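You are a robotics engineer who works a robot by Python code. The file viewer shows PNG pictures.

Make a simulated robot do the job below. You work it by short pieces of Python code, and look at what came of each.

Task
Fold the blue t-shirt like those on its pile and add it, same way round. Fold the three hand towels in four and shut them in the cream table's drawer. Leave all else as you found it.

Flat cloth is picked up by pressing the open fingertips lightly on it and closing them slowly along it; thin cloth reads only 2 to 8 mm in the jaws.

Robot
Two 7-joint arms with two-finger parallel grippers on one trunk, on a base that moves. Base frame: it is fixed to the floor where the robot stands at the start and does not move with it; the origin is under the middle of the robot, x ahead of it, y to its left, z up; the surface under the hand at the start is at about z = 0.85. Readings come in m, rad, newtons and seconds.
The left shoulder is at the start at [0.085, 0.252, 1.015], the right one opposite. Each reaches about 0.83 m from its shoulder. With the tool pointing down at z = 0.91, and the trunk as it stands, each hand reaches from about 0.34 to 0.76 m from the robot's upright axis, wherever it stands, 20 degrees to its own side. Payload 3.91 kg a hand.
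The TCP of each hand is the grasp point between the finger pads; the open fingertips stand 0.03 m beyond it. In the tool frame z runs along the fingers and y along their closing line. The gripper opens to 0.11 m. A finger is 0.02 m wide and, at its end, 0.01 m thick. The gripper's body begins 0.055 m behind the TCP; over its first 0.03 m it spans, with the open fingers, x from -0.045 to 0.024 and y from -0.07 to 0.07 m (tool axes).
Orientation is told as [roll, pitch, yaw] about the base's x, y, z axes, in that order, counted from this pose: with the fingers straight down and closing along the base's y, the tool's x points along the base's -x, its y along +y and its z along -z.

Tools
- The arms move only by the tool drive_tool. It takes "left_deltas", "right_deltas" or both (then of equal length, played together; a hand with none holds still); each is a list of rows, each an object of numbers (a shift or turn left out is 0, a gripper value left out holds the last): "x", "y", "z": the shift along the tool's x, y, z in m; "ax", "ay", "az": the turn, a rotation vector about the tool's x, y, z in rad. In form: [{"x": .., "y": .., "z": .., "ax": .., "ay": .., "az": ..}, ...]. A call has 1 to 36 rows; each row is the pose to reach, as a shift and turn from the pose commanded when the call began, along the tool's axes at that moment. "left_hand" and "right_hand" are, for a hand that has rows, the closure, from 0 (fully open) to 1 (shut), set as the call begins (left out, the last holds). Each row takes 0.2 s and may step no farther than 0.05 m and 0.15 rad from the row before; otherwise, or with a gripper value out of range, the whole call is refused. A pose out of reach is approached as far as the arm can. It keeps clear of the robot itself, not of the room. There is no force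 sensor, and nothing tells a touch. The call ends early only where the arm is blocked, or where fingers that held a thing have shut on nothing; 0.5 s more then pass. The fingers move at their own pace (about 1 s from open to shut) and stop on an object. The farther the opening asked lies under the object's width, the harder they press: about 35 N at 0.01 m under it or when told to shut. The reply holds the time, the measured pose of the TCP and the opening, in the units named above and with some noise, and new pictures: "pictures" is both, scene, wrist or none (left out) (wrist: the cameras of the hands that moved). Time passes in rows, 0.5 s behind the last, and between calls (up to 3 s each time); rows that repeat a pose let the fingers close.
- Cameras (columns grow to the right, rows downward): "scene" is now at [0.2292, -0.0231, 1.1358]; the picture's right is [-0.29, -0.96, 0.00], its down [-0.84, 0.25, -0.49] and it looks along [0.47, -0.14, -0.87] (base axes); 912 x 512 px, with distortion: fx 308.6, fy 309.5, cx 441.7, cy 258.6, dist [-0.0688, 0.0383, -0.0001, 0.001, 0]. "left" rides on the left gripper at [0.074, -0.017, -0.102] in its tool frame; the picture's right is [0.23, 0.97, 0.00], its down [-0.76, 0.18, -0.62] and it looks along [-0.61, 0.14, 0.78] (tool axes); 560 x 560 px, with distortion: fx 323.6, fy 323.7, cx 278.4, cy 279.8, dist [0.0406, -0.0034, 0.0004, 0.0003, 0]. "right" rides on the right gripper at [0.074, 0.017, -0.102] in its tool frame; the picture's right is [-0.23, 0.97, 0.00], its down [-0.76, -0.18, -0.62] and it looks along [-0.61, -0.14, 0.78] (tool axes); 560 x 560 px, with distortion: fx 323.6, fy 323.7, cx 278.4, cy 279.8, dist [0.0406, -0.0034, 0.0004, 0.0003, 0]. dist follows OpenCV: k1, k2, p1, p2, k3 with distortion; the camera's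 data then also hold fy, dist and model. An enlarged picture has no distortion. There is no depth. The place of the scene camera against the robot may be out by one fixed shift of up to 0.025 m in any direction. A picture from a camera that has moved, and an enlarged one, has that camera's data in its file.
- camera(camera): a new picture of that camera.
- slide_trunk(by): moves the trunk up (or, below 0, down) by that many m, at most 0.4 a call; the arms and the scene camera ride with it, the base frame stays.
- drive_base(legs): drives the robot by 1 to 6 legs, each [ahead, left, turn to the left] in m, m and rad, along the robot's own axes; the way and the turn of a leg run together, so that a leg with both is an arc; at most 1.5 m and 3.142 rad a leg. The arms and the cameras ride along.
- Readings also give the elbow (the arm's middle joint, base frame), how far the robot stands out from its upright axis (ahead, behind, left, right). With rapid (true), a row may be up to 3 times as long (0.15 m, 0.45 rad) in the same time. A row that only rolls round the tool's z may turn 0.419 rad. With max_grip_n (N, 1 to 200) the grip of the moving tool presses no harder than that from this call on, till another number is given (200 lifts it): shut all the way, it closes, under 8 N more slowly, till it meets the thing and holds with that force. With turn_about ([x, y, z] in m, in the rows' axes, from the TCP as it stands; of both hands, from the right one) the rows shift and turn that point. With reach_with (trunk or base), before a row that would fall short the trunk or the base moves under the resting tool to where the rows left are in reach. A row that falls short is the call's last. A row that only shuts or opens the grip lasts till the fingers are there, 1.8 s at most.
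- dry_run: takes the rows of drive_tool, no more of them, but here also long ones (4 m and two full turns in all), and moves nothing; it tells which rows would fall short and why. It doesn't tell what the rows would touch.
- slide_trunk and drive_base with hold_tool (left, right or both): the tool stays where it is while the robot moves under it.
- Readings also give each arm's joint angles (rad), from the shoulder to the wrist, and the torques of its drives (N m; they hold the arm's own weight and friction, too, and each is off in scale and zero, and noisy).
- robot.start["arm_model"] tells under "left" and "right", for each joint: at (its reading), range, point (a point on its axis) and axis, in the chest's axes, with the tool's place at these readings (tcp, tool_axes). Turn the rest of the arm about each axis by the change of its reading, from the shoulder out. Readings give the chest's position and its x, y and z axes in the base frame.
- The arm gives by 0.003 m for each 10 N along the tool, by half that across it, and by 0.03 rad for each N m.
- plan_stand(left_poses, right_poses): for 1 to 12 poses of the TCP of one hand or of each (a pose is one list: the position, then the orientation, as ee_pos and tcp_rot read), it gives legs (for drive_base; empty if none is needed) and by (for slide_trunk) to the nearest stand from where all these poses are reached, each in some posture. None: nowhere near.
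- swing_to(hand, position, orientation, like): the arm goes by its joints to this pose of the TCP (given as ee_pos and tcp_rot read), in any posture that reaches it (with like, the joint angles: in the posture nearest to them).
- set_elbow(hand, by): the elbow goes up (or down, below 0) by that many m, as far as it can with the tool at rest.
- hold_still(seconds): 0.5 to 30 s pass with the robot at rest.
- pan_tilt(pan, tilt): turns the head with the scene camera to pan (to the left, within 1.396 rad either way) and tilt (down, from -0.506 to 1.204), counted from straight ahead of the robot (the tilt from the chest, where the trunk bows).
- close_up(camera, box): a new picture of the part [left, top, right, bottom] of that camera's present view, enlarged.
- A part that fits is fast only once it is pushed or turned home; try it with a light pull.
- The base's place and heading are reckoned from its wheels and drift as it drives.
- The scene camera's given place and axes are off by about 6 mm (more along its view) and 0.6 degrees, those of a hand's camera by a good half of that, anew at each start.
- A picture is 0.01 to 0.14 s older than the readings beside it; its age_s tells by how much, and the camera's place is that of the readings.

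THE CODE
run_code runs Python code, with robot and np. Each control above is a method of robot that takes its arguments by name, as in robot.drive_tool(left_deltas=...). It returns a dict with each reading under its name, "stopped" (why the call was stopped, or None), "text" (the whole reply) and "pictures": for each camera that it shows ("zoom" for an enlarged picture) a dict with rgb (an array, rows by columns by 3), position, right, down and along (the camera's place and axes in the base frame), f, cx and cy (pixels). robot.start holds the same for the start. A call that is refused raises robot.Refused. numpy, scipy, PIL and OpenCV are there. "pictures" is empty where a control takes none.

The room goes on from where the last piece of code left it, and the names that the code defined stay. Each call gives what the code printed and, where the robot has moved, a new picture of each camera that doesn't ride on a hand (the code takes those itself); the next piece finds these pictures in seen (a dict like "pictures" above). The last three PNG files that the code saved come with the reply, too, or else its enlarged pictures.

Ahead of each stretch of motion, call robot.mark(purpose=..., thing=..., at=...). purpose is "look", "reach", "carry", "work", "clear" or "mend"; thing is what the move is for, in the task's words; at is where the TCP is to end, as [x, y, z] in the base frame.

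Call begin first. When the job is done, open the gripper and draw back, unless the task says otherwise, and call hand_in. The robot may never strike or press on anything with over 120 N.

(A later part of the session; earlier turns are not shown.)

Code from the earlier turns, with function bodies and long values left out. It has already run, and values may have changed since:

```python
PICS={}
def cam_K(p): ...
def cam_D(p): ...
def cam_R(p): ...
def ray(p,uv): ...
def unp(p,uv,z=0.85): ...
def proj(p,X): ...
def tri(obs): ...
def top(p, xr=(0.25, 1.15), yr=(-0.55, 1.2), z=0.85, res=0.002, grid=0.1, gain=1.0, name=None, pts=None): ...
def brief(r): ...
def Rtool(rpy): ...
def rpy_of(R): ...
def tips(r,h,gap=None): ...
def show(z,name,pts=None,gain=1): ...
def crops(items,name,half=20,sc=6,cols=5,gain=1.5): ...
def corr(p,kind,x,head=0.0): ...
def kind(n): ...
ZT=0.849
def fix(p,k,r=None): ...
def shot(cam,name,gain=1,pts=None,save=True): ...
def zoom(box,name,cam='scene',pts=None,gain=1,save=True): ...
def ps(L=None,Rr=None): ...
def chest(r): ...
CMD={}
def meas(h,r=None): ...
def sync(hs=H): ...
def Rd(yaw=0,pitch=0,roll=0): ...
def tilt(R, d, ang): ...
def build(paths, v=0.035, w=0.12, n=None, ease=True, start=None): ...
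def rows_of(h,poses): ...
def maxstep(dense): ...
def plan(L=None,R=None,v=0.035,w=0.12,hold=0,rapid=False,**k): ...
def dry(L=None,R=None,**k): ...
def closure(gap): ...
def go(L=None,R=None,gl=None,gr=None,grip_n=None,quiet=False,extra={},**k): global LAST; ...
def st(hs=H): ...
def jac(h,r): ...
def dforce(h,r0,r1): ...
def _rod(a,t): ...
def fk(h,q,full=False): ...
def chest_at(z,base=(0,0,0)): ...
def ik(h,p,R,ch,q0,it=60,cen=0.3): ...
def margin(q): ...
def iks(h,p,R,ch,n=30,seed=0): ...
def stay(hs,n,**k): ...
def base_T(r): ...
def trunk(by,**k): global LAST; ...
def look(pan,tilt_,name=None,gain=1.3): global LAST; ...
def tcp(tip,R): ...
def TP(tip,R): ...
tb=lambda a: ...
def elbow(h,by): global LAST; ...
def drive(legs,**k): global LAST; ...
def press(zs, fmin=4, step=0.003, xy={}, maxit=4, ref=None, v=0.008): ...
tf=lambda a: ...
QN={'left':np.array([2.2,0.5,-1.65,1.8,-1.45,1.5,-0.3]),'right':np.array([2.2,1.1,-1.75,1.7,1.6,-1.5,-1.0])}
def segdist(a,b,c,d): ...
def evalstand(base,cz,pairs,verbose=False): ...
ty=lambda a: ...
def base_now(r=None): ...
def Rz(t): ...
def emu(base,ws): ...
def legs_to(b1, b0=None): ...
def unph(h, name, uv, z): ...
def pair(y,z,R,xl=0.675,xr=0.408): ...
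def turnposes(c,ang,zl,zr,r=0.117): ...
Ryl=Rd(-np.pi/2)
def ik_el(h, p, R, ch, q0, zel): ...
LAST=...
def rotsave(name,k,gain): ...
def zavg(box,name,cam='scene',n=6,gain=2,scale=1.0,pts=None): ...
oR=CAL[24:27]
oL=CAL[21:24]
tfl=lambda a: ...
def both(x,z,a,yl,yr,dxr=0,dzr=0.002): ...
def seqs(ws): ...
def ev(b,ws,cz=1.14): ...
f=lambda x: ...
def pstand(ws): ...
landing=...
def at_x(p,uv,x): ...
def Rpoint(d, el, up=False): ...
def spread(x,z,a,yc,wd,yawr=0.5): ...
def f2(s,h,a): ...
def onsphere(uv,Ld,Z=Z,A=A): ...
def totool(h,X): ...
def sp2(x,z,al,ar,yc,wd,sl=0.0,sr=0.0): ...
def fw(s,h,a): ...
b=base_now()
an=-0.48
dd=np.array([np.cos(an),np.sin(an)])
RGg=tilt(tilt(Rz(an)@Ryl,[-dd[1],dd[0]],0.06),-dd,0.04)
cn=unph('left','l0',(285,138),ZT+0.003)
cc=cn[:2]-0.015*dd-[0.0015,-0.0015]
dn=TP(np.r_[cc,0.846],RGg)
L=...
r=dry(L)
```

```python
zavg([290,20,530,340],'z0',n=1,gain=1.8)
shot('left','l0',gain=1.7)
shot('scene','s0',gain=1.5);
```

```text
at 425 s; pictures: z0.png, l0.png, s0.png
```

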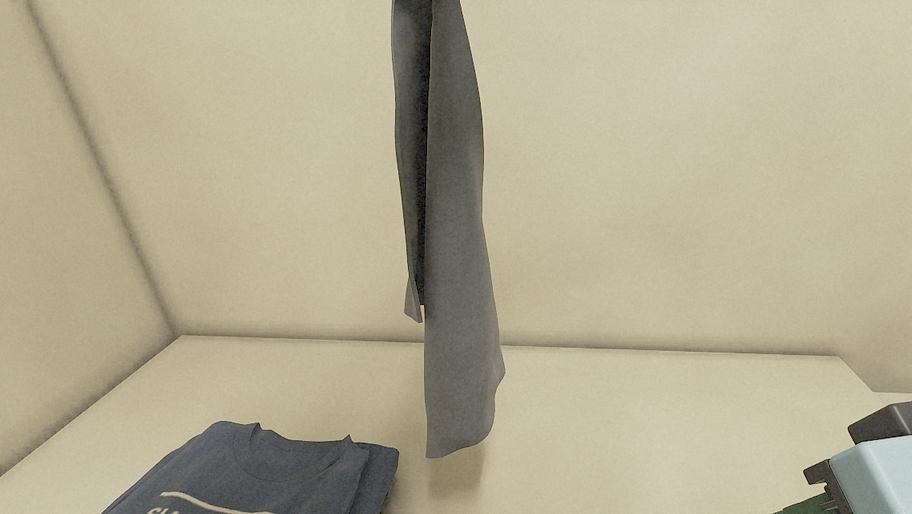

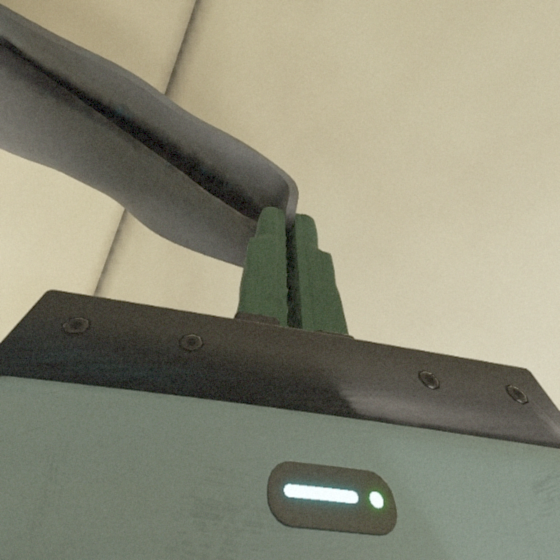

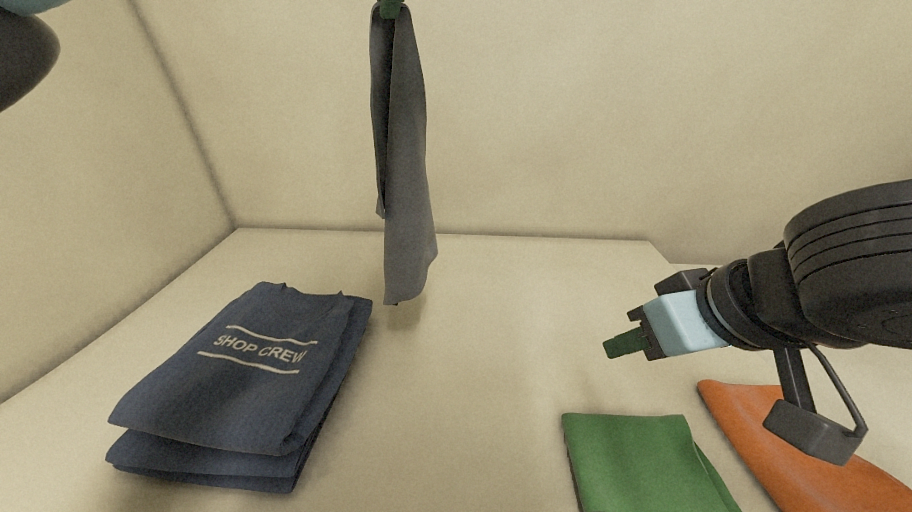

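```python
A=tips(LAST,'left').mean(0)+oL; print(A)
zavg([340,170,470,320],'z1',n=1,gain=1.9)
Z=PICS['z0']
for Ld in (0.24,0.25,0.26): print(Ld,onsphere((422,322),Ld,Z,A))
for Ld in (0.335,0.35,0.36): print(Ld,onsphere((427,458),Ld,Z,A))
```

```text
[0.6819 0.2662 1.3879]
code137:4: RuntimeWarning: invalid value encountered in sqrt
  return (o+d*(b-np.sqrt(D))).round(3),(o+d*(b+np.sqrt(D))).round(3)
0.24 (array([nan, nan, nan]), array([nan, nan, nan]))
0.25 (array([0.515, 0.241, 1.204]), array([0.628, 0.277, 1.144]))
0.26 (array([0.488, 0.233, 1.218]), array([0.654, 0.285, 1.13 ]))
0.335 (array([nan, nan, nan]), array([nan, nan, nan]))
0.35 (array([0.387, 0.206, 1.21 ]), array([0.526, 0.253, 1.075]))
0.36 (array([0.365, 0.198, 1.231]), array([0.548, 0.26 , 1.054]))
at 429 s; pictures: z1.png
```

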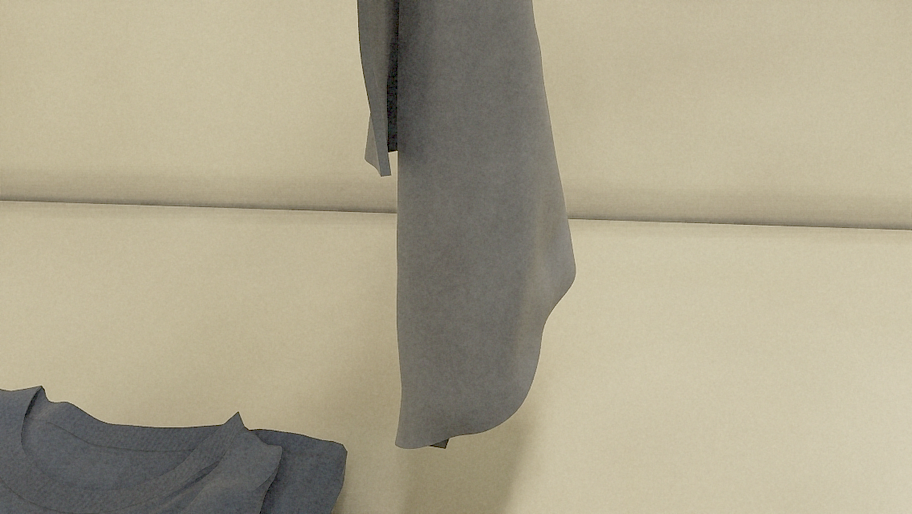

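```python
Rg=Rpoint([np.cos(0.55),np.sin(0.55)],0.2)
R=[TP([0.535,0.185,1.07],Rg)]
r=dry(None,R)
if 'every row' in r['text']:
    robot.mark(purpose='reach',thing='grey hand towel',at=R[-1][0].round(3).tolist())
    go(None,R,gr=0.04,grip_n=200,v=0.03)
    zavg([340,170,470,320],'z1',n=1,gain=1.9)
    shot('right','r0',gain=1.8)
```

```text
10 rows; every row is in reach
right [0.5085 0.1696 1.0774] err mm [-1.4 -0.   1.4] rot err [ 0.001  0.005 -0.001] gap 0.0397 q [ 1.77  0.46 -1.67  2.25 -0.03 -1.25  1.55] elbow [ 0.39 -0.23  1.14]
t 434.5 base [0.039, 0.1376, 0.004] chest [0.0661, 0.1376, 1.1971]
at 435 s; pictures: scene, z1.png, r0.png
```

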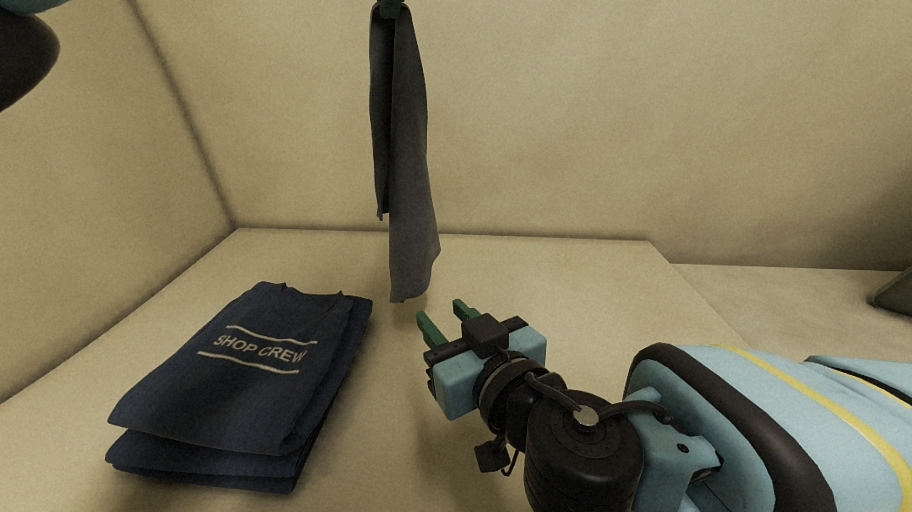

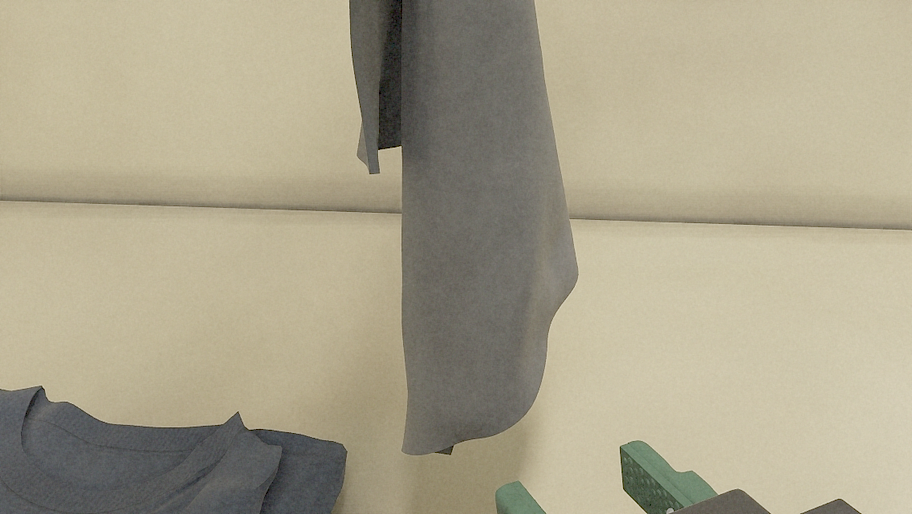

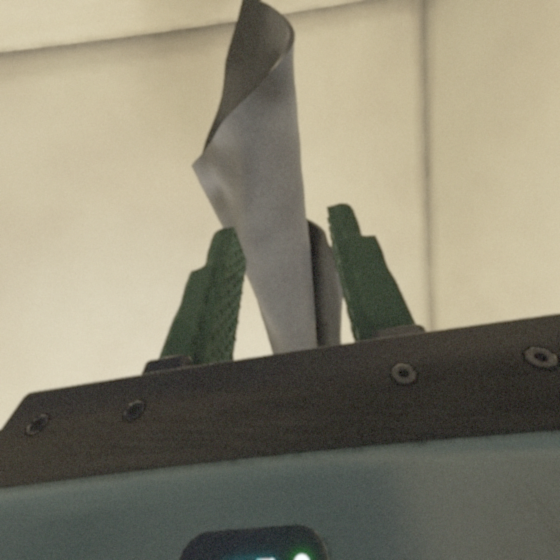

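```python
for a,c in (((578,275),(193,163)),((403,450),(294,42)),((450,453),(245,0)),((548,335),(207,148)),((530,410),(245,103)),((374,173),(309,222))):
    X,e=tri([(PICS['z1'],a),(PICS['r0'],c)]); print(a,X.round(3),np.round(e,4),'dist A',np.linalg.norm(X-A).round(3))
zoom([150,0,370,220],'r1',cam='right',gain=1.8)
zoom([180,140,400,360],'r2',cam='right',gain=1.8)
zavg([360,0,460,170],'z2',n=1,gain=2.0)
```

```text
(578, 275) [0.719 0.206 1.039] [0.0044 0.0044] dist A 0.356
(403, 450) [0.644 0.288 0.976] [0.0071 0.0071] dist A 0.414
(450, 453) [0.681 0.274 0.94 ] [0.006 0.006] dist A 0.448
(548, 335) [0.679 0.214 1.028] [0.0074 0.0074] dist A 0.363
(530, 410) [0.637 0.227 1.009] [0.002 0.002] dist A 0.384
(374, 173) [0.681 0.296 1.117] [0.0085 0.0085] dist A 0.273
at 435 s; pictures: r1.png, r2.png, z2.png
```

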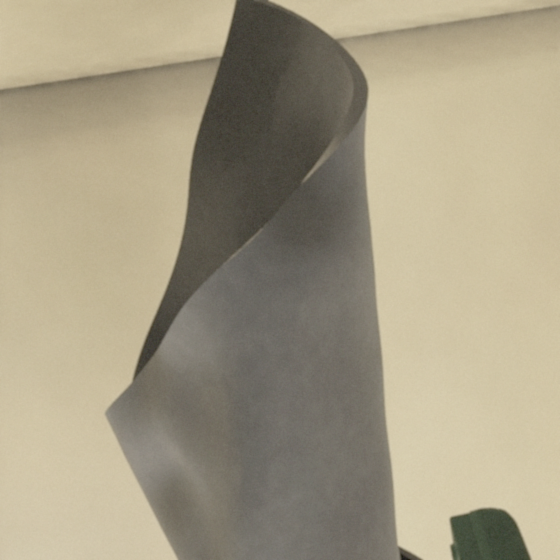

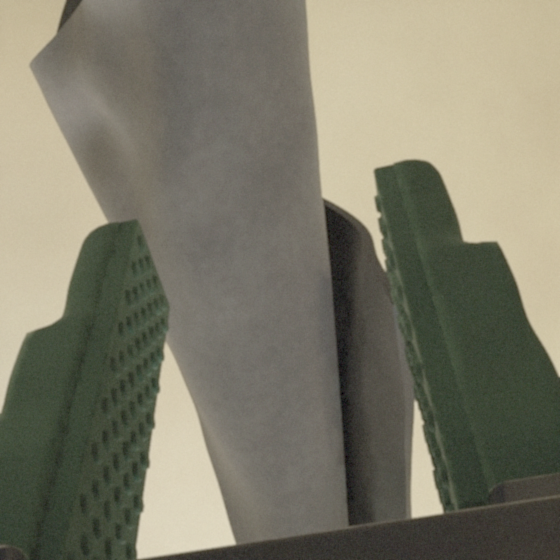

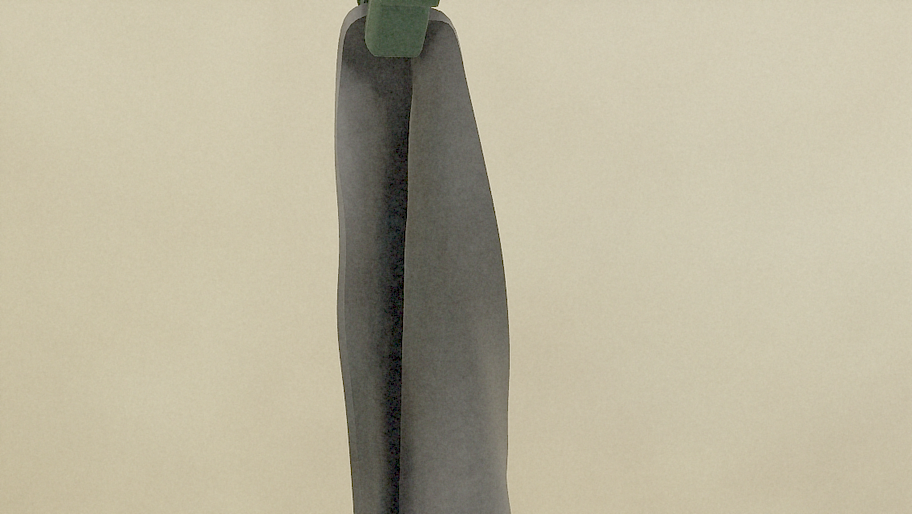

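```python
QN['right']=np.array(LAST['right_joint angles']); QN['left']=np.array(LAST['left_joint angles'])
At=np.array([0.655,0.19,1.385]); yw=-1.2
B=At+Rz(yw-0.5)@np.array([0.037,-0.060,-0.349]); print(B)
Rg=Rpoint([np.cos(1.2),np.sin(1.2)],0.2)
L=[TP([0.675,0.235,1.385],Rz(-0.35)@tfl(1.0)),TP(At,Rz(yw)@tfl(1.0))]
R=[TP([0.53,0.10,1.07],Rpoint([np.cos(0.9),np.sin(0.9)],0.2)),TP(B+[0,0,0.02]-0.09*Rg[:,2],Rg)]
print(evalstand(b,1.196,[{'left':x,'right':y} for x,y in zip(L,R)],True)[:2])
r=dry(L,R)
if 'every row' in r['text']:
    robot.mark(purpose='reach',thing='grey hand towel',at=R[-1][0].round(3).tolist())
    go(L,R,v=0.025,w=0.11)
```

```text
[0.5907 0.161  1.036 ]
left [0.651 0.244 1.401] [ 2.31  0.43 -1.13  1.39  1.22 -1.4  -0.96] el [0.37 0.51 1.32] wrist in chest [0.3  0.16 0.44]
right [0.512 0.077 1.076] [ 1.77  0.93 -1.65  2.28  0.03 -0.48  1.39] el [ 0.31 -0.36  1.15] wrist in chest [ 0.34 -0.21  0.04]
left [0.646 0.214 1.401] [ 2.2   0.31 -0.87  0.96  1.78 -1.45 -1.96] el [0.39 0.47 1.29] wrist in chest [0.38 0.22 0.47]
right [0.548 0.051 1.08 ] [ 1.97  0.94 -1.85  1.98  0.11  0.15  1.35] el [ 0.31 -0.37  1.19] wrist in chest [ 0.41 -0.26  0.07]
(np.float64(0.23181007086852023), np.float64(0.3729719934417113))
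17 rows; every row is in reach
left [0.6461 0.2128 1.4003] err mm [ 0.2 -0.7 -0.9] rot err [-0.002  0.005 -0.004] gap 0.0029 q [ 2.19  0.3  -0.84  0.96  1.75 -1.46 -1.96] elbow [0.39 0.47 1.29]
right [0.547  0.0515 1.0808] err mm [-1.1  0.1  1. ] rot err [-0.001  0.005 -0.001] gap 0.0397 q [ 1.97  0.95 -1.83  1.99  0.04  0.14  1.43] elbow [ 0.3  -0.37  1.19]
t 438.7 base [0.039, 0.1376, 0.004] chest [0.0667, 0.1378, 1.1962]
at 439 s; pictures: scene
```

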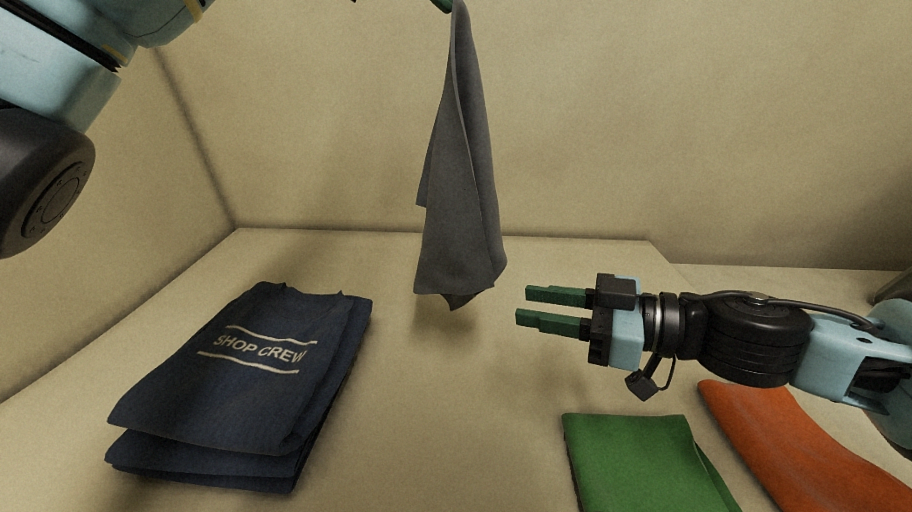

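```python
zavg([400,190,560,340],'z1',n=1,gain=1.9)
shot('right','r0',gain=1.8)
zoom([160,40,400,280],'r1',cam='right',gain=1.9)
```

```text
at 441 s; pictures: z1.png, r0.png, r1.png
```

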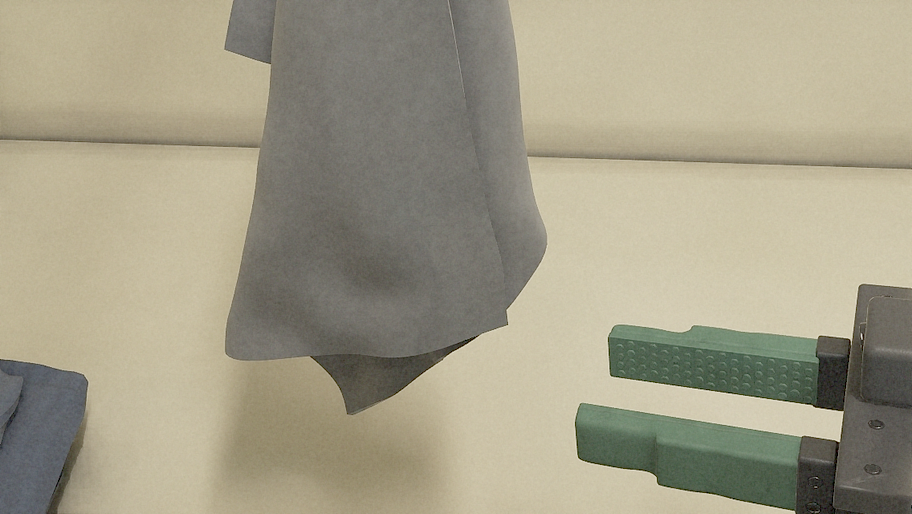

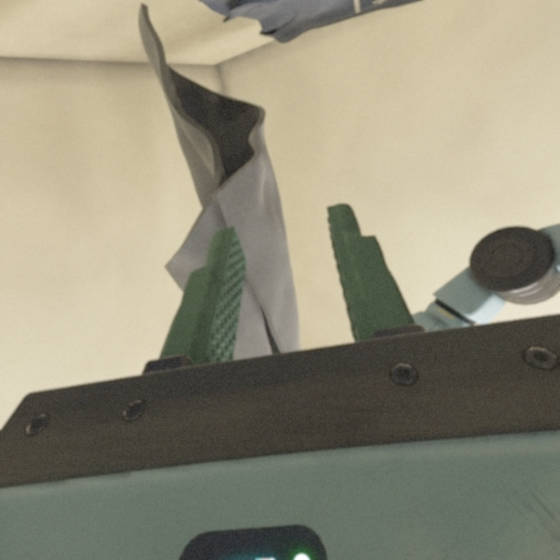

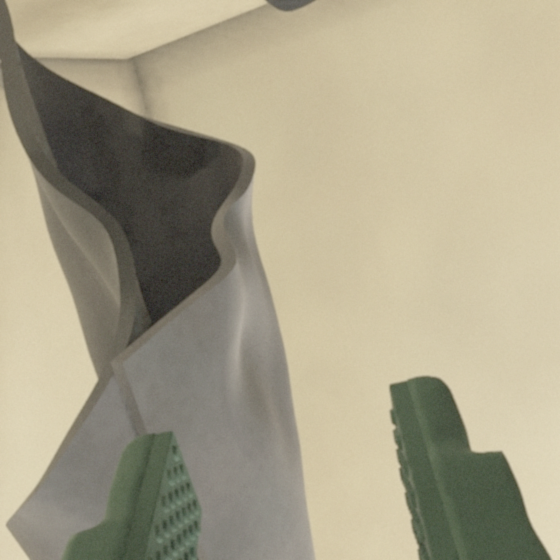

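```python
def epi(pa,uv,pb,zs):
    o=np.array(pa['position']); d=ray(pa,uv)[0]; d/=np.linalg.norm(d)
    X=np.array([o+d*s for s in zs]); return X,proj(pb,X)
def curve_match(pa,uvs,pb,poly,rng=(0.08,0.45)):
    poly=np.array(poly,float); P=np.concatenate([np.linspace(poly[i],poly[i+1],40) for i in range(len(poly)-1)])
    for uv in uvs:
        X,q=epi(pa,uv,pb,np.linspace(*rng,400)); D=np.linalg.norm(q[:,None]-P[None],axis=2); i,j=np.unravel_index(D.argmin(),D.shape)
        print(uv,X[i].round(3),q[i].round(),D.min().round(1))
print(tri([(PICS['z1'],(507,324)),(PICS['r1'],(113,362))]))
print(tri([(PICS['z1'],(547,240)),(PICS['r1'],(8,523))]))
print(tri([(PICS['z1'],(348,414)),(PICS['r0'],(143,5))]))
print('front'); curve_match(PICS['r1'],[(170,317),(228,272),(220,225),(248,165)],PICS['z1'],[(507,324),(440,350),(400,357),(300,357),(228,356)])
print('back'); curve_match(PICS['r1'],[(60,440),(120,340),(122,260),(70,190)],PICS['z1'],[(547,245),(507,310),(478,336),(440,362),(348,414)])
print(tips(LAST,'right').mean(0)+oR)
zavg([400,190,560,340],'z2',n=1,gain=1.9)
zoom([160,40,400,280],'r2',cam='right',gain=1.9)
```

```text
(array([0.6137, 0.1134, 1.0537]), [0.00398200231654006, 0.003982002316540377])
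(array([0.6431, 0.0934, 1.0831]), [0.008744979329270368, 0.00874497932927059])
(array([0.6738, 0.1872, 0.9363]), [0.005937674819403504, 0.005937674819403685])
front
(170, 317) [0.605 0.126 1.05 ] [483. 333.] 0.8
(228, 272) [0.598 0.147 1.044] [434. 351.] 0.3
(220, 225) [0.605 0.162 1.033] [400. 357.] 0.2
(248, 165) [0.616 0.209 1.019] [298. 357.] 0.4
back
(60, 440) [0.634 0.103 1.073] [539. 257.] 1.0
(120, 340) [0.616 0.118 1.053] [502. 314.] 0.3
(122, 260) [0.618 0.13  1.035] [471. 341.] 0.6
(70, 190) [0.632 0.136 1.016] [455. 351.] 0.6
[0.5563 0.0806 1.0715]
at 444 s; pictures: z2.png, r2.png
```

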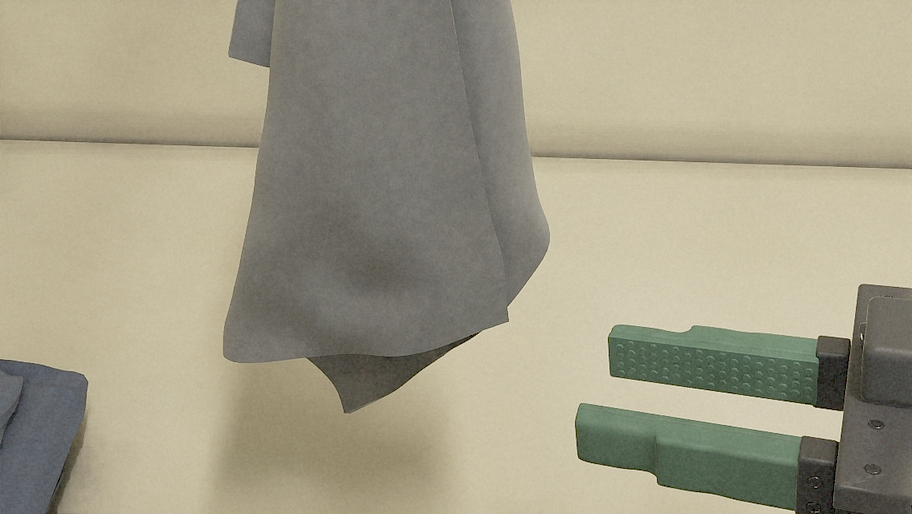

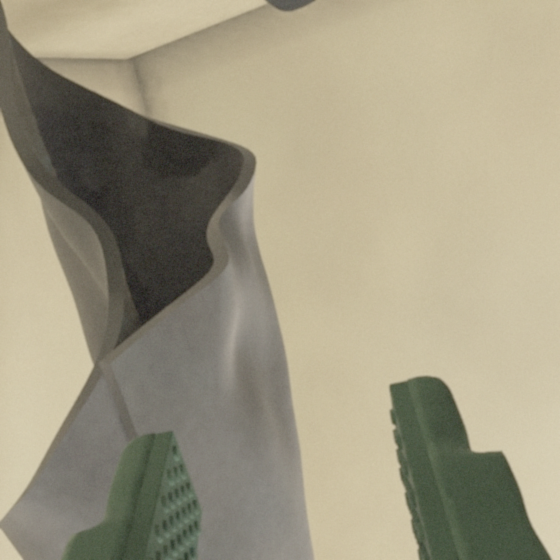

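```python
RLs=tilt(tfl(0.3),[0,-1],0.95)
L=[TP([0.645,0.21,1.375],RLs)]
print(evalstand(b,1.196,[{'left':L[0]}],True)[0])
r=dry(L,None,w=0.1)
if 'every row' in r['text']:
    robot.mark(purpose='work',thing='grey hand towel',at=L[-1][0].round(3).tolist())
    go(L,None,w=0.11)
```

```text
left [0.636 0.233 1.392] [ 2.13  0.34 -0.76  1.05  1.71 -1.52 -0.58] el [0.39 0.48 1.27] wrist in chest [0.38 0.24 0.46]
0.4836160203118618
16 rows; every row is in reach
left [0.637  0.2323 1.3905] err mm [ 0.9 -1.  -1.2] rot err [-0.003  0.003 -0.006] gap 0.0029 q [ 2.19  0.39 -0.91  1.05  1.84 -1.45 -0.6 ] elbow [0.39 0.5  1.29]
t 446.9 base [0.039, 0.1376, 0.004] chest [0.0666, 0.1377, 1.1967]
at 447 s; pictures: scene
```

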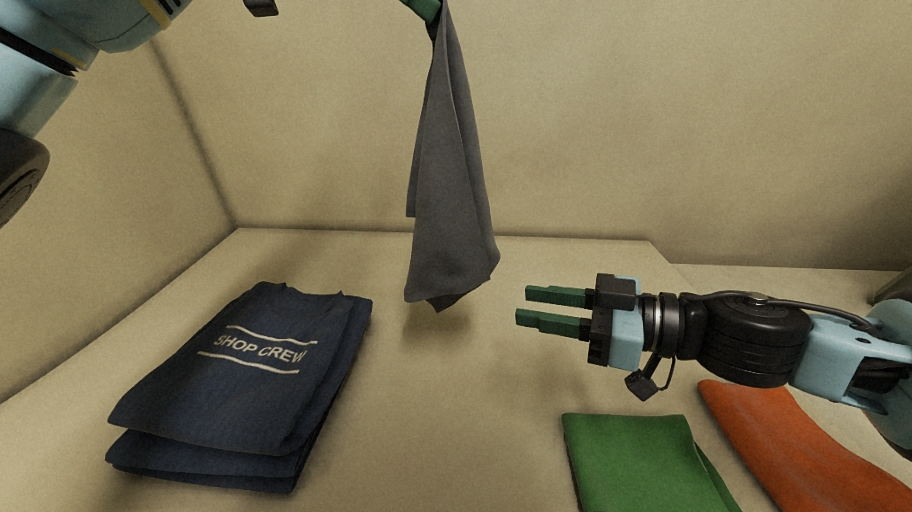

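```python
zavg([380,170,560,340],'z1',n=1,gain=1.9)
shot('right','r0',gain=1.8)
zoom([130,20,410,300],'r1',cam='right',gain=1.9)
```

```text
at 449 s; pictures: z1.png, r0.png, r1.png
```

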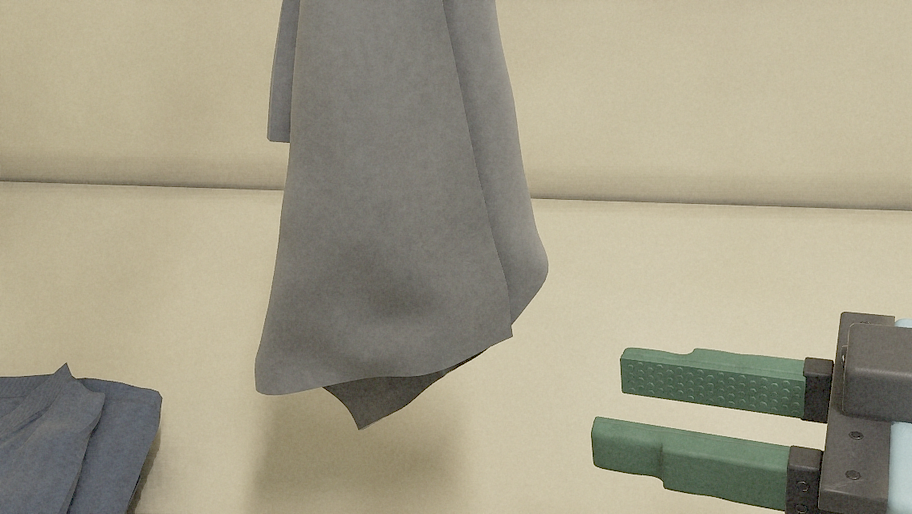

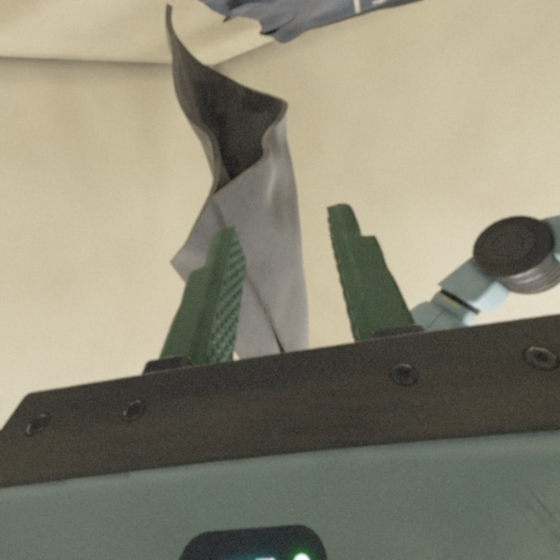

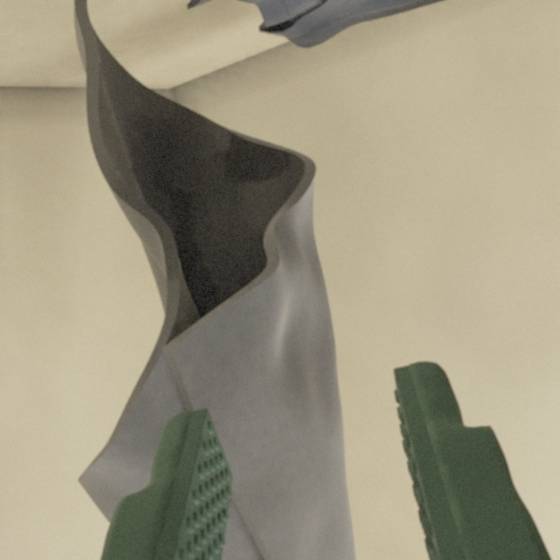

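```python
Bc,e=tri([(PICS['z1'],(512,337)),(PICS['r1'],(166,346))]); print(Bc,e)
F,e=tri([(PICS['z1'],(548,268)),(PICS['r1'],(80,480))]); print(F,e)
print('front'); curve_match(PICS['r1'],[(220,305),(272,268),(310,165)],PICS['z1'],[(512,337),(440,368),(400,377),(320,388),(258,392)])
print('edge'); curve_match(PICS['r1'],[(185,400),(240,520),(268,558)],PICS['z1'],[(512,337),(490,230),(465,110),(445,0)])
A=tips(LAST,'left').mean(0)+oL; print(A,np.linalg.norm(A-Bc))
an=1.62; Rg=Rpoint([np.cos(an),np.sin(an)],0.25)
upv=(A-Bc)/np.linalg.norm(A-Bc); print(upv)
# far finger is on the -y side of the tool
pre=Bc+0.014*upv+Rg[:,1]*(0.02-0.004)-0.025*Rg[:,2]-oR
R=[TP(pre,Rg)]; r=dry(None,R)
if 'every row' in r['text']:
    robot.mark(purpose='reach',thing='grey hand towel',at=R[-1][0].round(3).tolist())
    go(None,R,v=0.02)
    zavg([430,220,560,320],'z1',n=1,gain=1.9)
    zoom([130,80,400,350],'r1',cam='right',gain=1.9)
```

```text
[0.618  0.1233 1.0554] [0.003601457224149208, 0.0036014572241490576]
[0.6456 0.1024 1.0843] [0.00929419717869734, 0.009294197178697249]
front
(220, 305) [0.608 0.138 1.051] [486. 349.] 0.8
(272, 268) [0.598 0.159 1.045] [442. 367.] 0.4
(310, 165) [0.606 0.226 1.017] [314. 388.] 0.1
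edge
(185, 400) [0.628 0.133 1.079] [500. 280.] 0.7
(240, 520) [0.631 0.147 1.133] [480. 180.] 0.7
(268, 558) [0.626 0.152 1.154] [472. 145.] 0.8
[0.6469 0.2069 1.3776] 0.3341529005834485
[0.0864 0.2502 0.9643]
6 rows; every row is in reach
right [0.6062 0.0707 1.0864] err mm [-1.  -0.3  0.7] rot err [0.002 0.005 0.002] gap 0.0397 q [ 2.02  0.64 -1.88  1.38 -0.01  0.88  1.47] elbow [ 0.37 -0.29  1.2 ]
t 450.2 base [0.039, 0.1376, 0.004] chest [0.0664, 0.1376, 1.1967]
at 450 s; pictures: scene, z1.png, r1.png
```

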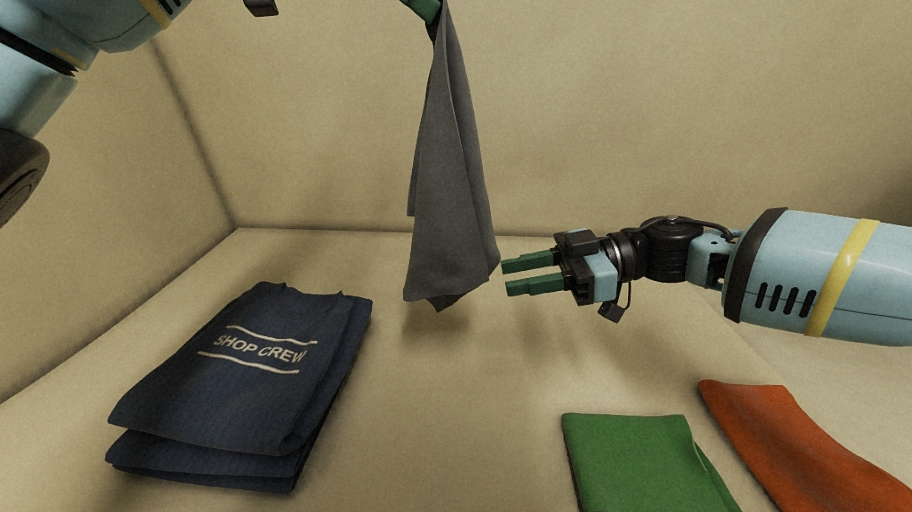

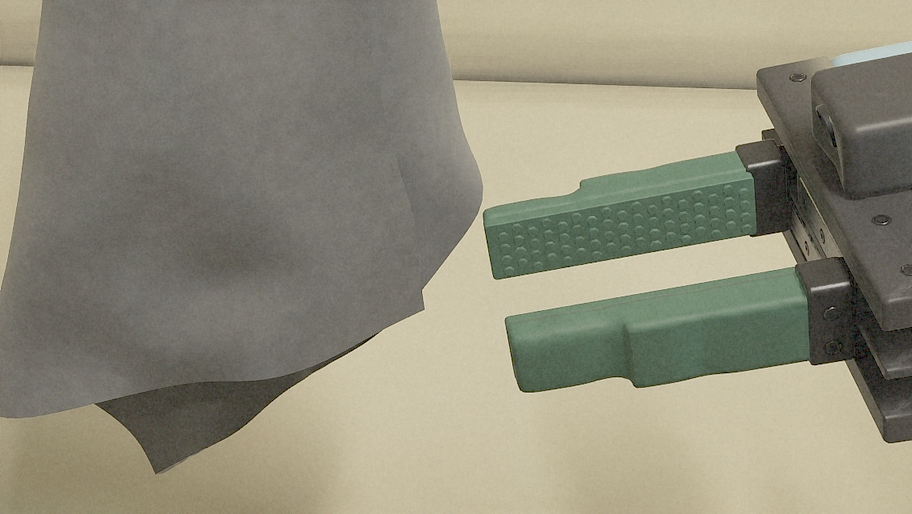

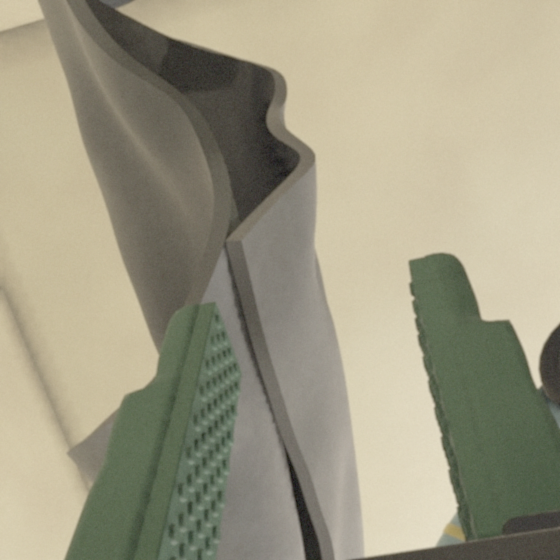

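```python
for pa,ua in ((PICS['r0'],(213,193)),(PICS['z1'],(424,309))):
    X,e=tri([(pa,ua),(PICS['r1'],(233,241))]); print(X.round(4),np.round(e,4),totool('right',X).round(4))
Rt=Rtool(LAST['right_tcp_rot']); o=totool('right',np.array(PICS['r1']['position']))
for uv in ((228,241),(241,310),(258,365),(283,440),(215,265),(197,300)):
    d=Rt.T@ray(PICS['r1'],uv)[0]
    print(uv,[(o+d*(z-o[2])/d[2]).round(4).tolist() for z in (0.05,0.06,0.07)])
print(proj(PICS['r1'],tips(LAST,'right')+oR).round()[4:6])
zoom([130,80,400,350],'r2',cam='right',gain=1.9)
```

```text
[0.6209 0.1232 1.058 ] [0.0012 0.0012] [ 0.0121 -0.0188  0.0545]
[0.6192 0.1246 1.0569] [0.003 0.003] [ 0.0128 -0.0172  0.0562]
(228, 241) [[0.0129, -0.0189, 0.05], [0.0089, -0.0212, 0.06], [0.0049, -0.0235, 0.07]]
(241, 310) [[-0.005, -0.0211, 0.05], [-0.0102, -0.0236, 0.06], [-0.0155, -0.026, 0.07]]
(258, 365) [[-0.0216, -0.0214, 0.05], [-0.028, -0.0239, 0.06], [-0.0343, -0.0264, 0.07]]
(283, 440) [[-0.0478, -0.0214, 0.05], [-0.056, -0.0239, 0.06], [-0.0642, -0.0264, 0.07]]
(215, 265) [[0.0079, -0.0237, 0.05], [0.0035, -0.0263, 0.06], [-0.0008, -0.0289, 0.07]]
(197, 300) [[0.0, -0.0308, 0.05], [-0.0049, -0.0339, 0.06], [-0.0098, -0.037, 0.07]]
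[[218. 295.]
 [245. 372.]]
at 450 s; pictures: r2.png
```

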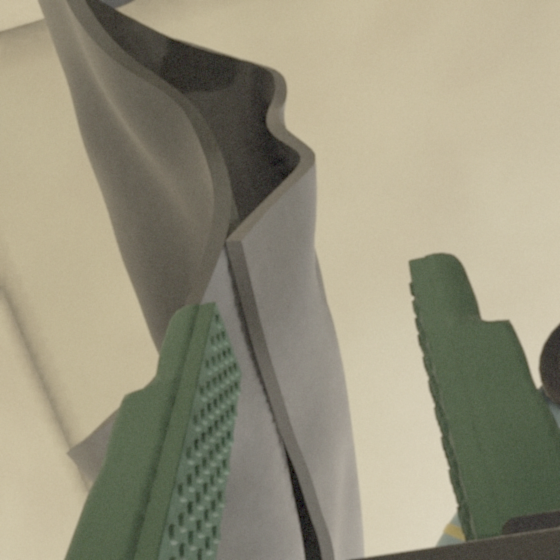

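```python
p_,R_=CMD['right']
R=[(p_+R_@np.array([-0.003,-0.005,0.012]),None),(p_+R_@np.array([-0.003,-0.007,0.028]),None),(p_+R_@np.array([-0.003,-0.009,0.052]),None)]
robot.mark(purpose='reach',thing='grey hand towel',at=R[-1][0].round(3).tolist())
go(None,R,v=0.011,ease=False)
zavg([430,220,560,320],'z1',n=1,gain=1.9)
zoom([130,80,400,350],'r1',cam='right',gain=1.9)
```

```text
right [0.6137 0.1221 1.0764] err mm [ 0.  -0.4  0.6] rot err [0.002 0.005 0.   ] gap 0.0397 q [ 1.98  0.52 -1.86  1.32 -0.    0.81  1.47] elbow [ 0.39 -0.25  1.19]
t 451.9 base [0.039, 0.1376, 0.004] chest [0.0665, 0.1376, 1.1967]
at 453 s; pictures: scene, z1.png, r1.png
```

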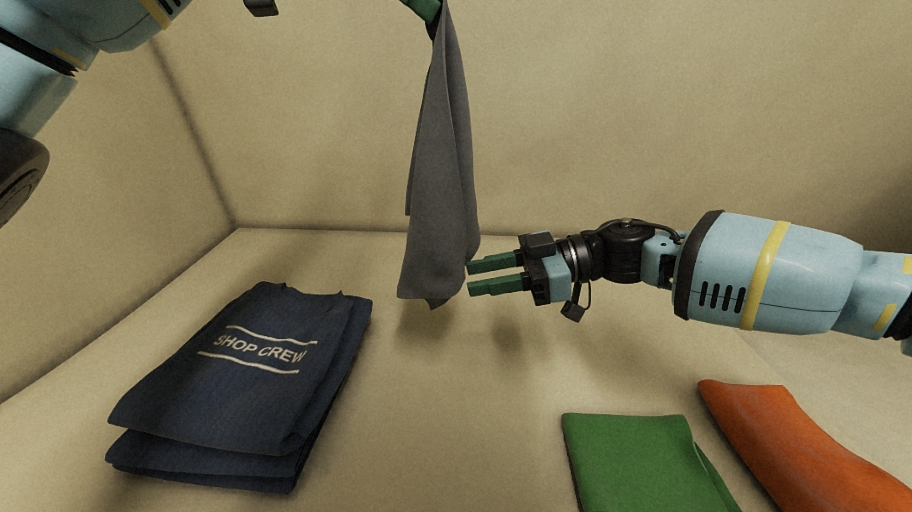

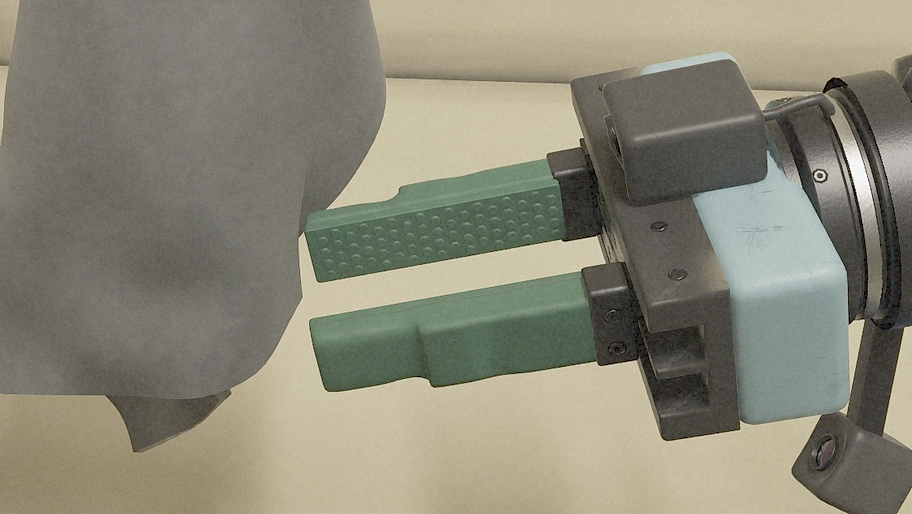

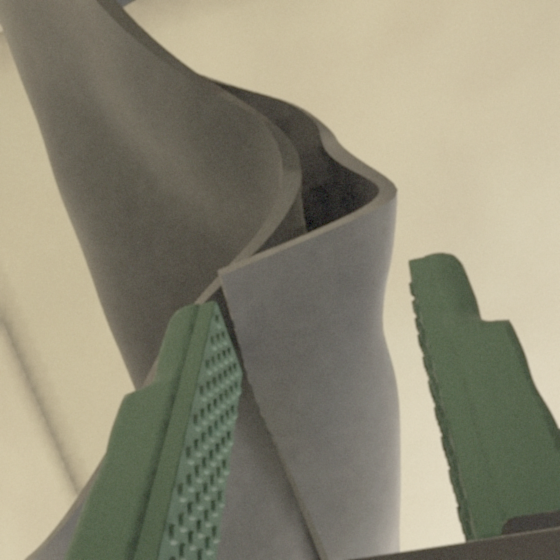

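```python
QN['right']=np.array(LAST['right_joint angles']); QN['left']=np.array(LAST['left_joint angles'])
for At,sl in (([0.585,0.21,1.445],1.05),([0.60,0.21,1.435],1.05),([0.57,0.23,1.45],1.1)):
  At=np.array(At); wl=TP(At,tilt(tfl(0.3),[0,-1],sl)); B=At+(Bc-np.array([0.645,0.21,1.375]))
  for az,el in ((1.9,0.75),(1.9,0.95),(1.75,0.85)):
    Rg=Rpoint([np.cos(az),np.sin(az)],-el); tg=B+0.028*np.array([np.cos(2.08),np.sin(2.08),0])+[0,0,0.015]
    print(At,az,el); w=evalstand(b,1.196,[{'left':wl,'right':TP(tg-0.055*Rg[:,2],Rg)},{'right':TP(tg,Rg)}],True); print(w[:2],'wrist z',(tg-0.305*Rg[:,2]).round(3))
```

```text
[0.585 0.21  1.445] 1.9 0.75
left [0.576 0.235 1.459] [ 2.24  0.43 -0.81  1.18  1.87 -1.46 -0.4 ] el [0.37 0.51 1.3 ] wrist in chest [0.3  0.25 0.49]
right [0.564 0.089 1.082] [ 1.39  0.39 -1.34  1.09  0.37  1.46  1.16] el [ 0.36 -0.21  1.03] wrist in chest [ 0.59 -0.18 -0.04]
right [0.551 0.127 1.12 ] [ 1.4   0.37 -1.29  1.22  0.35  1.3   1.16] el [ 0.37 -0.21  1.03] wrist in chest [ 0.57 -0.14 -0.01]
(np.float64(0.544653365477934), np.float64(0.40427996974923297)) wrist z [ 0.616 -0.063  0.932]
[0.585 0.21  1.445] 1.9 0.95
left [0.576 0.235 1.459] [ 2.24  0.43 -0.81  1.18  1.87 -1.46 -0.4 ] el [0.37 0.51 1.3 ] wrist in chest [0.3  0.25 0.49]
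right [0.56  0.101 1.071] [ 1.3   0.28 -1.27  1.02  0.43  1.55  1.13] el [ 0.36 -0.18  1.  ] wrist in chest [ 0.59 -0.14 -0.08]
right [0.55  0.131 1.116] [ 1.31  0.28 -1.21  1.17  0.41  1.38  1.11] el [ 0.36 -0.18  1.01] wrist in chest [ 0.57 -0.11 -0.04]
(np.float64(0.4617315933356929), np.float64(0.41078579854849384)) wrist z [ 0.602 -0.02   0.892]
[0.585 0.21  1.445] 1.75 0.85
left [0.576 0.235 1.459] [ 2.24  0.43 -0.81  1.18  1.87 -1.46 -0.4 ] el [0.37 0.51 1.3 ] wrist in chest [0.3  0.25 0.49]
right [0.554 0.093 1.077] [ 1.29  0.42 -1.27  1.22  0.42  1.35  0.99] el [ 0.34 -0.22  1.01] wrist in chest [ 0.57 -0.17 -0.07]
right [0.548 0.128 1.118] [ 1.31  0.38 -1.23  1.32  0.42  1.2   0.98] el [ 0.35 -0.21  1.01] wrist in chest [ 0.55 -0.14 -0.03]
(np.float64(0.544653365477934), np.float64(0.4089300297184721)) wrist z [ 0.58  -0.05   0.911]
[0.6   0.21  1.435] 1.9 0.75
left [0.591 0.235 1.449] [ 2.23  0.42 -0.82  1.14  1.86 -1.45 -0.44] el [0.38 0.51 1.3 ] wrist in chest [0.32 0.25 0.49]
right [0.579 0.089 1.072] [ 1.4   0.33 -1.34  0.95  0.36  1.53  1.19] el [ 0.37 -0.19  1.03] wrist in chest [ 0.61 -0.18 -0.04]
right [0.566 0.127 1.11 ] [ 1.41  0.32 -1.29  1.11  0.33  1.36  1.18] el [ 0.37 -0.19  1.03] wrist in chest [ 0.59 -0.14 -0.01]
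(np.float64(0.4753194551109352), np.float64(0.40427996974923297)) wrist z [ 0.631 -0.063  0.922]
[0.6   0.21  1.435] 1.9 0.95
left [0.591 0.235 1.449] [ 2.23  0.42 -0.82  1.14  1.86 -1.45 -0.44] el [0.38 0.51 1.3 ] wrist in chest [0.32 0.25 0.49]
right [0.575 0.101 1.061] [ 1.32  0.22 -1.27  0.87  0.43  1.62  1.16] el [ 0.36 -0.16  1.01] wrist in chest [ 0.61 -0.14 -0.08]
right [0.565 0.131 1.106] [ 1.32  0.23 -1.21  1.05  0.4   1.44  1.15] el [ 0.36 -0.16  1.01] wrist in chest [ 0.59 -0.11 -0.04]
(np.float64(0.3862438442711913), np.float64(0.41078579854849384)) wrist z [ 0.617 -0.02   0.882]
[0.6   0.21  1.435] 1.75 0.85
left [0.591 0.235 1.449] [ 2.23  0.42 -0.82  1.14  1.86 -1.45 -0.44] el [0.38 0.51 1.3 ] wrist in chest [0.32 0.25 0.49]
right [0.569 0.093 1.067] [ 1.3   0.37 -1.28  1.1   0.41  1.41  1.02] el [ 0.35 -0.21  1.01] wrist in chest [ 0.59 -0.17 -0.07]
right [0.563 0.128 1.108] [ 1.32  0.34 -1.23  1.22  0.4   1.25  1.01] el [ 0.36 -0.2   1.01] wrist in chest [ 0.57 -0.14 -0.03]
(np.float64(0.5527774001415753), np.float64(0.4089300297184721)) wrist z [ 0.595 -0.05   0.901]
[0.57 0.23 1.45] 1.9 0.75
left [0.561 0.256 1.463] [ 2.21  0.5  -0.77  1.26  1.9  -1.45 -0.36] el [0.37 0.53 1.29] wrist in chest [0.29 0.28 0.48]
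right [0.549 0.109 1.087] [ 1.38  0.39 -1.35  1.18  0.37  1.39  1.12] el [ 0.36 -0.21  1.03] wrist in chest [ 0.58 -0.16 -0.04]
right [0.536 0.147 1.125] [ 1.39  0.36 -1.29  1.29  0.35  1.23  1.12] el [ 0.37 -0.2   1.03] wrist in chest [ 0.55 -0.12 -0.01]
(np.float64(0.5609098055434891), np.float64(0.40335292066344375)) wrist z [ 0.601 -0.043  0.937]
[0.57 0.23 1.45] 1.9 0.95
left [0.561 0.256 1.463] [ 2.21  0.5  -0.77  1.26  1.9  -1.45 -0.36] el [0.37 0.53 1.29] wrist in chest [0.29 0.28 0.48]
right [0.545 0.121 1.076] [ 1.29  0.28 -1.28  1.1   0.43  1.48  1.08] el [ 0.35 -0.18  1.  ] wrist in chest [ 0.58 -0.12 -0.08]
right [0.535 0.151 1.121] [ 1.3   0.27 -1.22  1.23  0.42  1.32  1.07] el [ 0.36 -0.17  1.  ] wrist in chest [ 0.55 -0.09 -0.04]
(np.float64(0.5281223640187529), np.float64(0.40981895229221826)) wrist z [ 0.587 -0.     0.897]
[0.57 0.23 1.45] 1.75 0.85
left [0.561 0.256 1.463] [ 2.21  0.5  -0.77  1.26  1.9  -1.45 -0.36] el [0.37 0.53 1.29] wrist in chest [0.29 0.28 0.48]
right [0.539 0.113 1.082] [ 1.27  0.41 -1.27  1.29  0.42  1.28  0.95] el [ 0.34 -0.22  1.  ] wrist in chest [ 0.55 -0.15 -0.07]
right [0.533 0.148 1.123] [ 1.3   0.36 -1.23  1.38  0.42  1.13  0.94] el [ 0.35 -0.21  1.01] wrist in chest [ 0.53 -0.12 -0.03]
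(np.float64(0.5609098055434891), np.float64(0.40798915651586565)) wrist z [ 0.565 -0.03   0.916]
at 453 s; pictures: none, as the robot has not moved
```

```python
At=np.array([0.575,0.225,1.465]); wl=TP(At,tilt(tfl(0.3),[0,-1],1.05)); B=At+(Bc-np.array([0.645,0.21,1.375])); print(B)
az,el=1.92,0.7; Rg=Rpoint([np.cos(az),np.sin(az)],-el)
tg=B+0.03*np.array([np.cos(2.08),np.sin(2.08),0])+[0,0,0.008]
pre=tg+0.012*Rg[:,1]-0.025*Rg[:,2]-[0,0,0.03]
p_,R_=CMD['right']
L=[TP([0.625,0.213,1.40],tilt(tfl(0.3),[0,-1],0.98)),wl]
R=[(p_+[0,-0.035,-0.012],Rpoint([np.cos(1.7),np.sin(1.7)],0.05)),TP(pre,Rg)]
print(evalstand(b,1.196,[{'left':x,'right':y} for x,y in zip(L,R)],True)[:2],'wrist',pre-0.25*Rg[:,2])
r=dry(L,R)
if 'every row' in r['text']:
    robot.mark(purpose='reach',thing='grey hand towel',at=R[-1][0].round(3).tolist())
    go(L,R,v=0.018,w=0.1,gr=0.034)
```

```text
[0.548  0.1383 1.1454]
left [0.616 0.237 1.416] [ 2.2   0.4  -0.86  1.09  1.84 -1.47 -0.53] el [0.38 0.5  1.29] wrist in chest [0.35 0.25 0.47]
right [0.614 0.088 1.064] [ 1.76  0.55 -1.64  1.19 -0.02  1.04  1.37] el [ 0.38 -0.26  1.14] wrist in chest [ 0.58 -0.24  0.09]
left [0.566 0.25  1.479] [ 2.28  0.43 -0.78  1.14  1.87 -1.52 -0.4 ] el [0.37 0.51 1.32] wrist in chest [0.29 0.27 0.51]
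right [0.536 0.121 1.088] [ 1.37  0.4  -1.31  1.24  0.29  1.33  1.15] el [ 0.36 -0.22  1.03] wrist in chest [ 0.57 -0.16 -0.03]
(np.float64(0.49126742597525186), np.float64(0.3825365286781214)) wrist [ 0.594  -0.0373  0.9462]
11 rows; every row is in reach
left [0.5664 0.249  1.4789] err mm [ 0.3 -0.9 -0.4] rot err [ 0.001  0.005 -0.005] gap 0.0029 q [ 2.31  0.45 -0.83  1.13  1.92 -1.49 -0.41] elbow [0.36 0.52 1.32]
right [0.5359 0.1208 1.0888] err mm [-0.6 -0.   0.8] rot err [ 0.002  0.005 -0.001] gap 0.0336 q [ 1.44  0.42 -1.43  1.24  0.4   1.35  1.08] elbow [ 0.37 -0.22  1.04]
t 455.5 base [0.039, 0.1376, 0.004] chest [0.0663, 0.1376, 1.197]
at 456 s; pictures: scene
```

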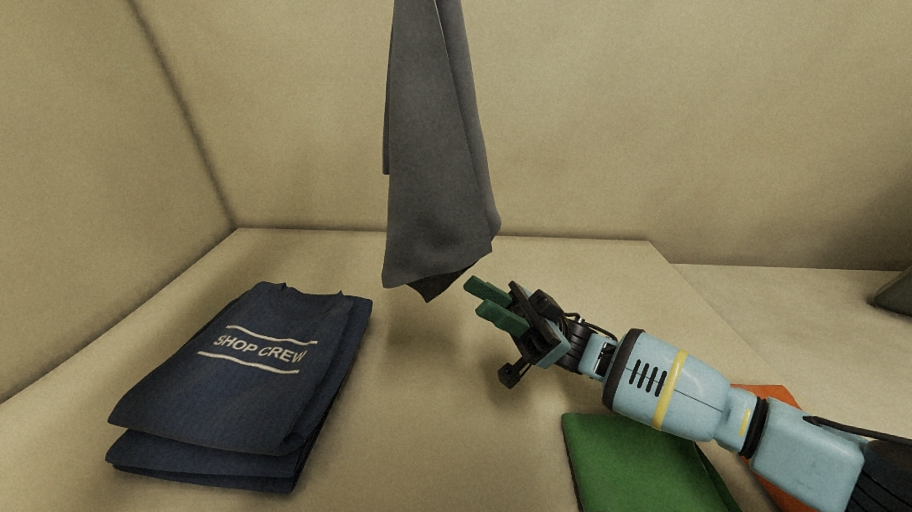

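```python
zavg([370,150,520,290],'z1',n=1,gain=1.9)
zoom([130,80,430,380],'r1',cam='right',gain=1.9)
```

```text
at 458 s; pictures: z1.png, r1.png
```

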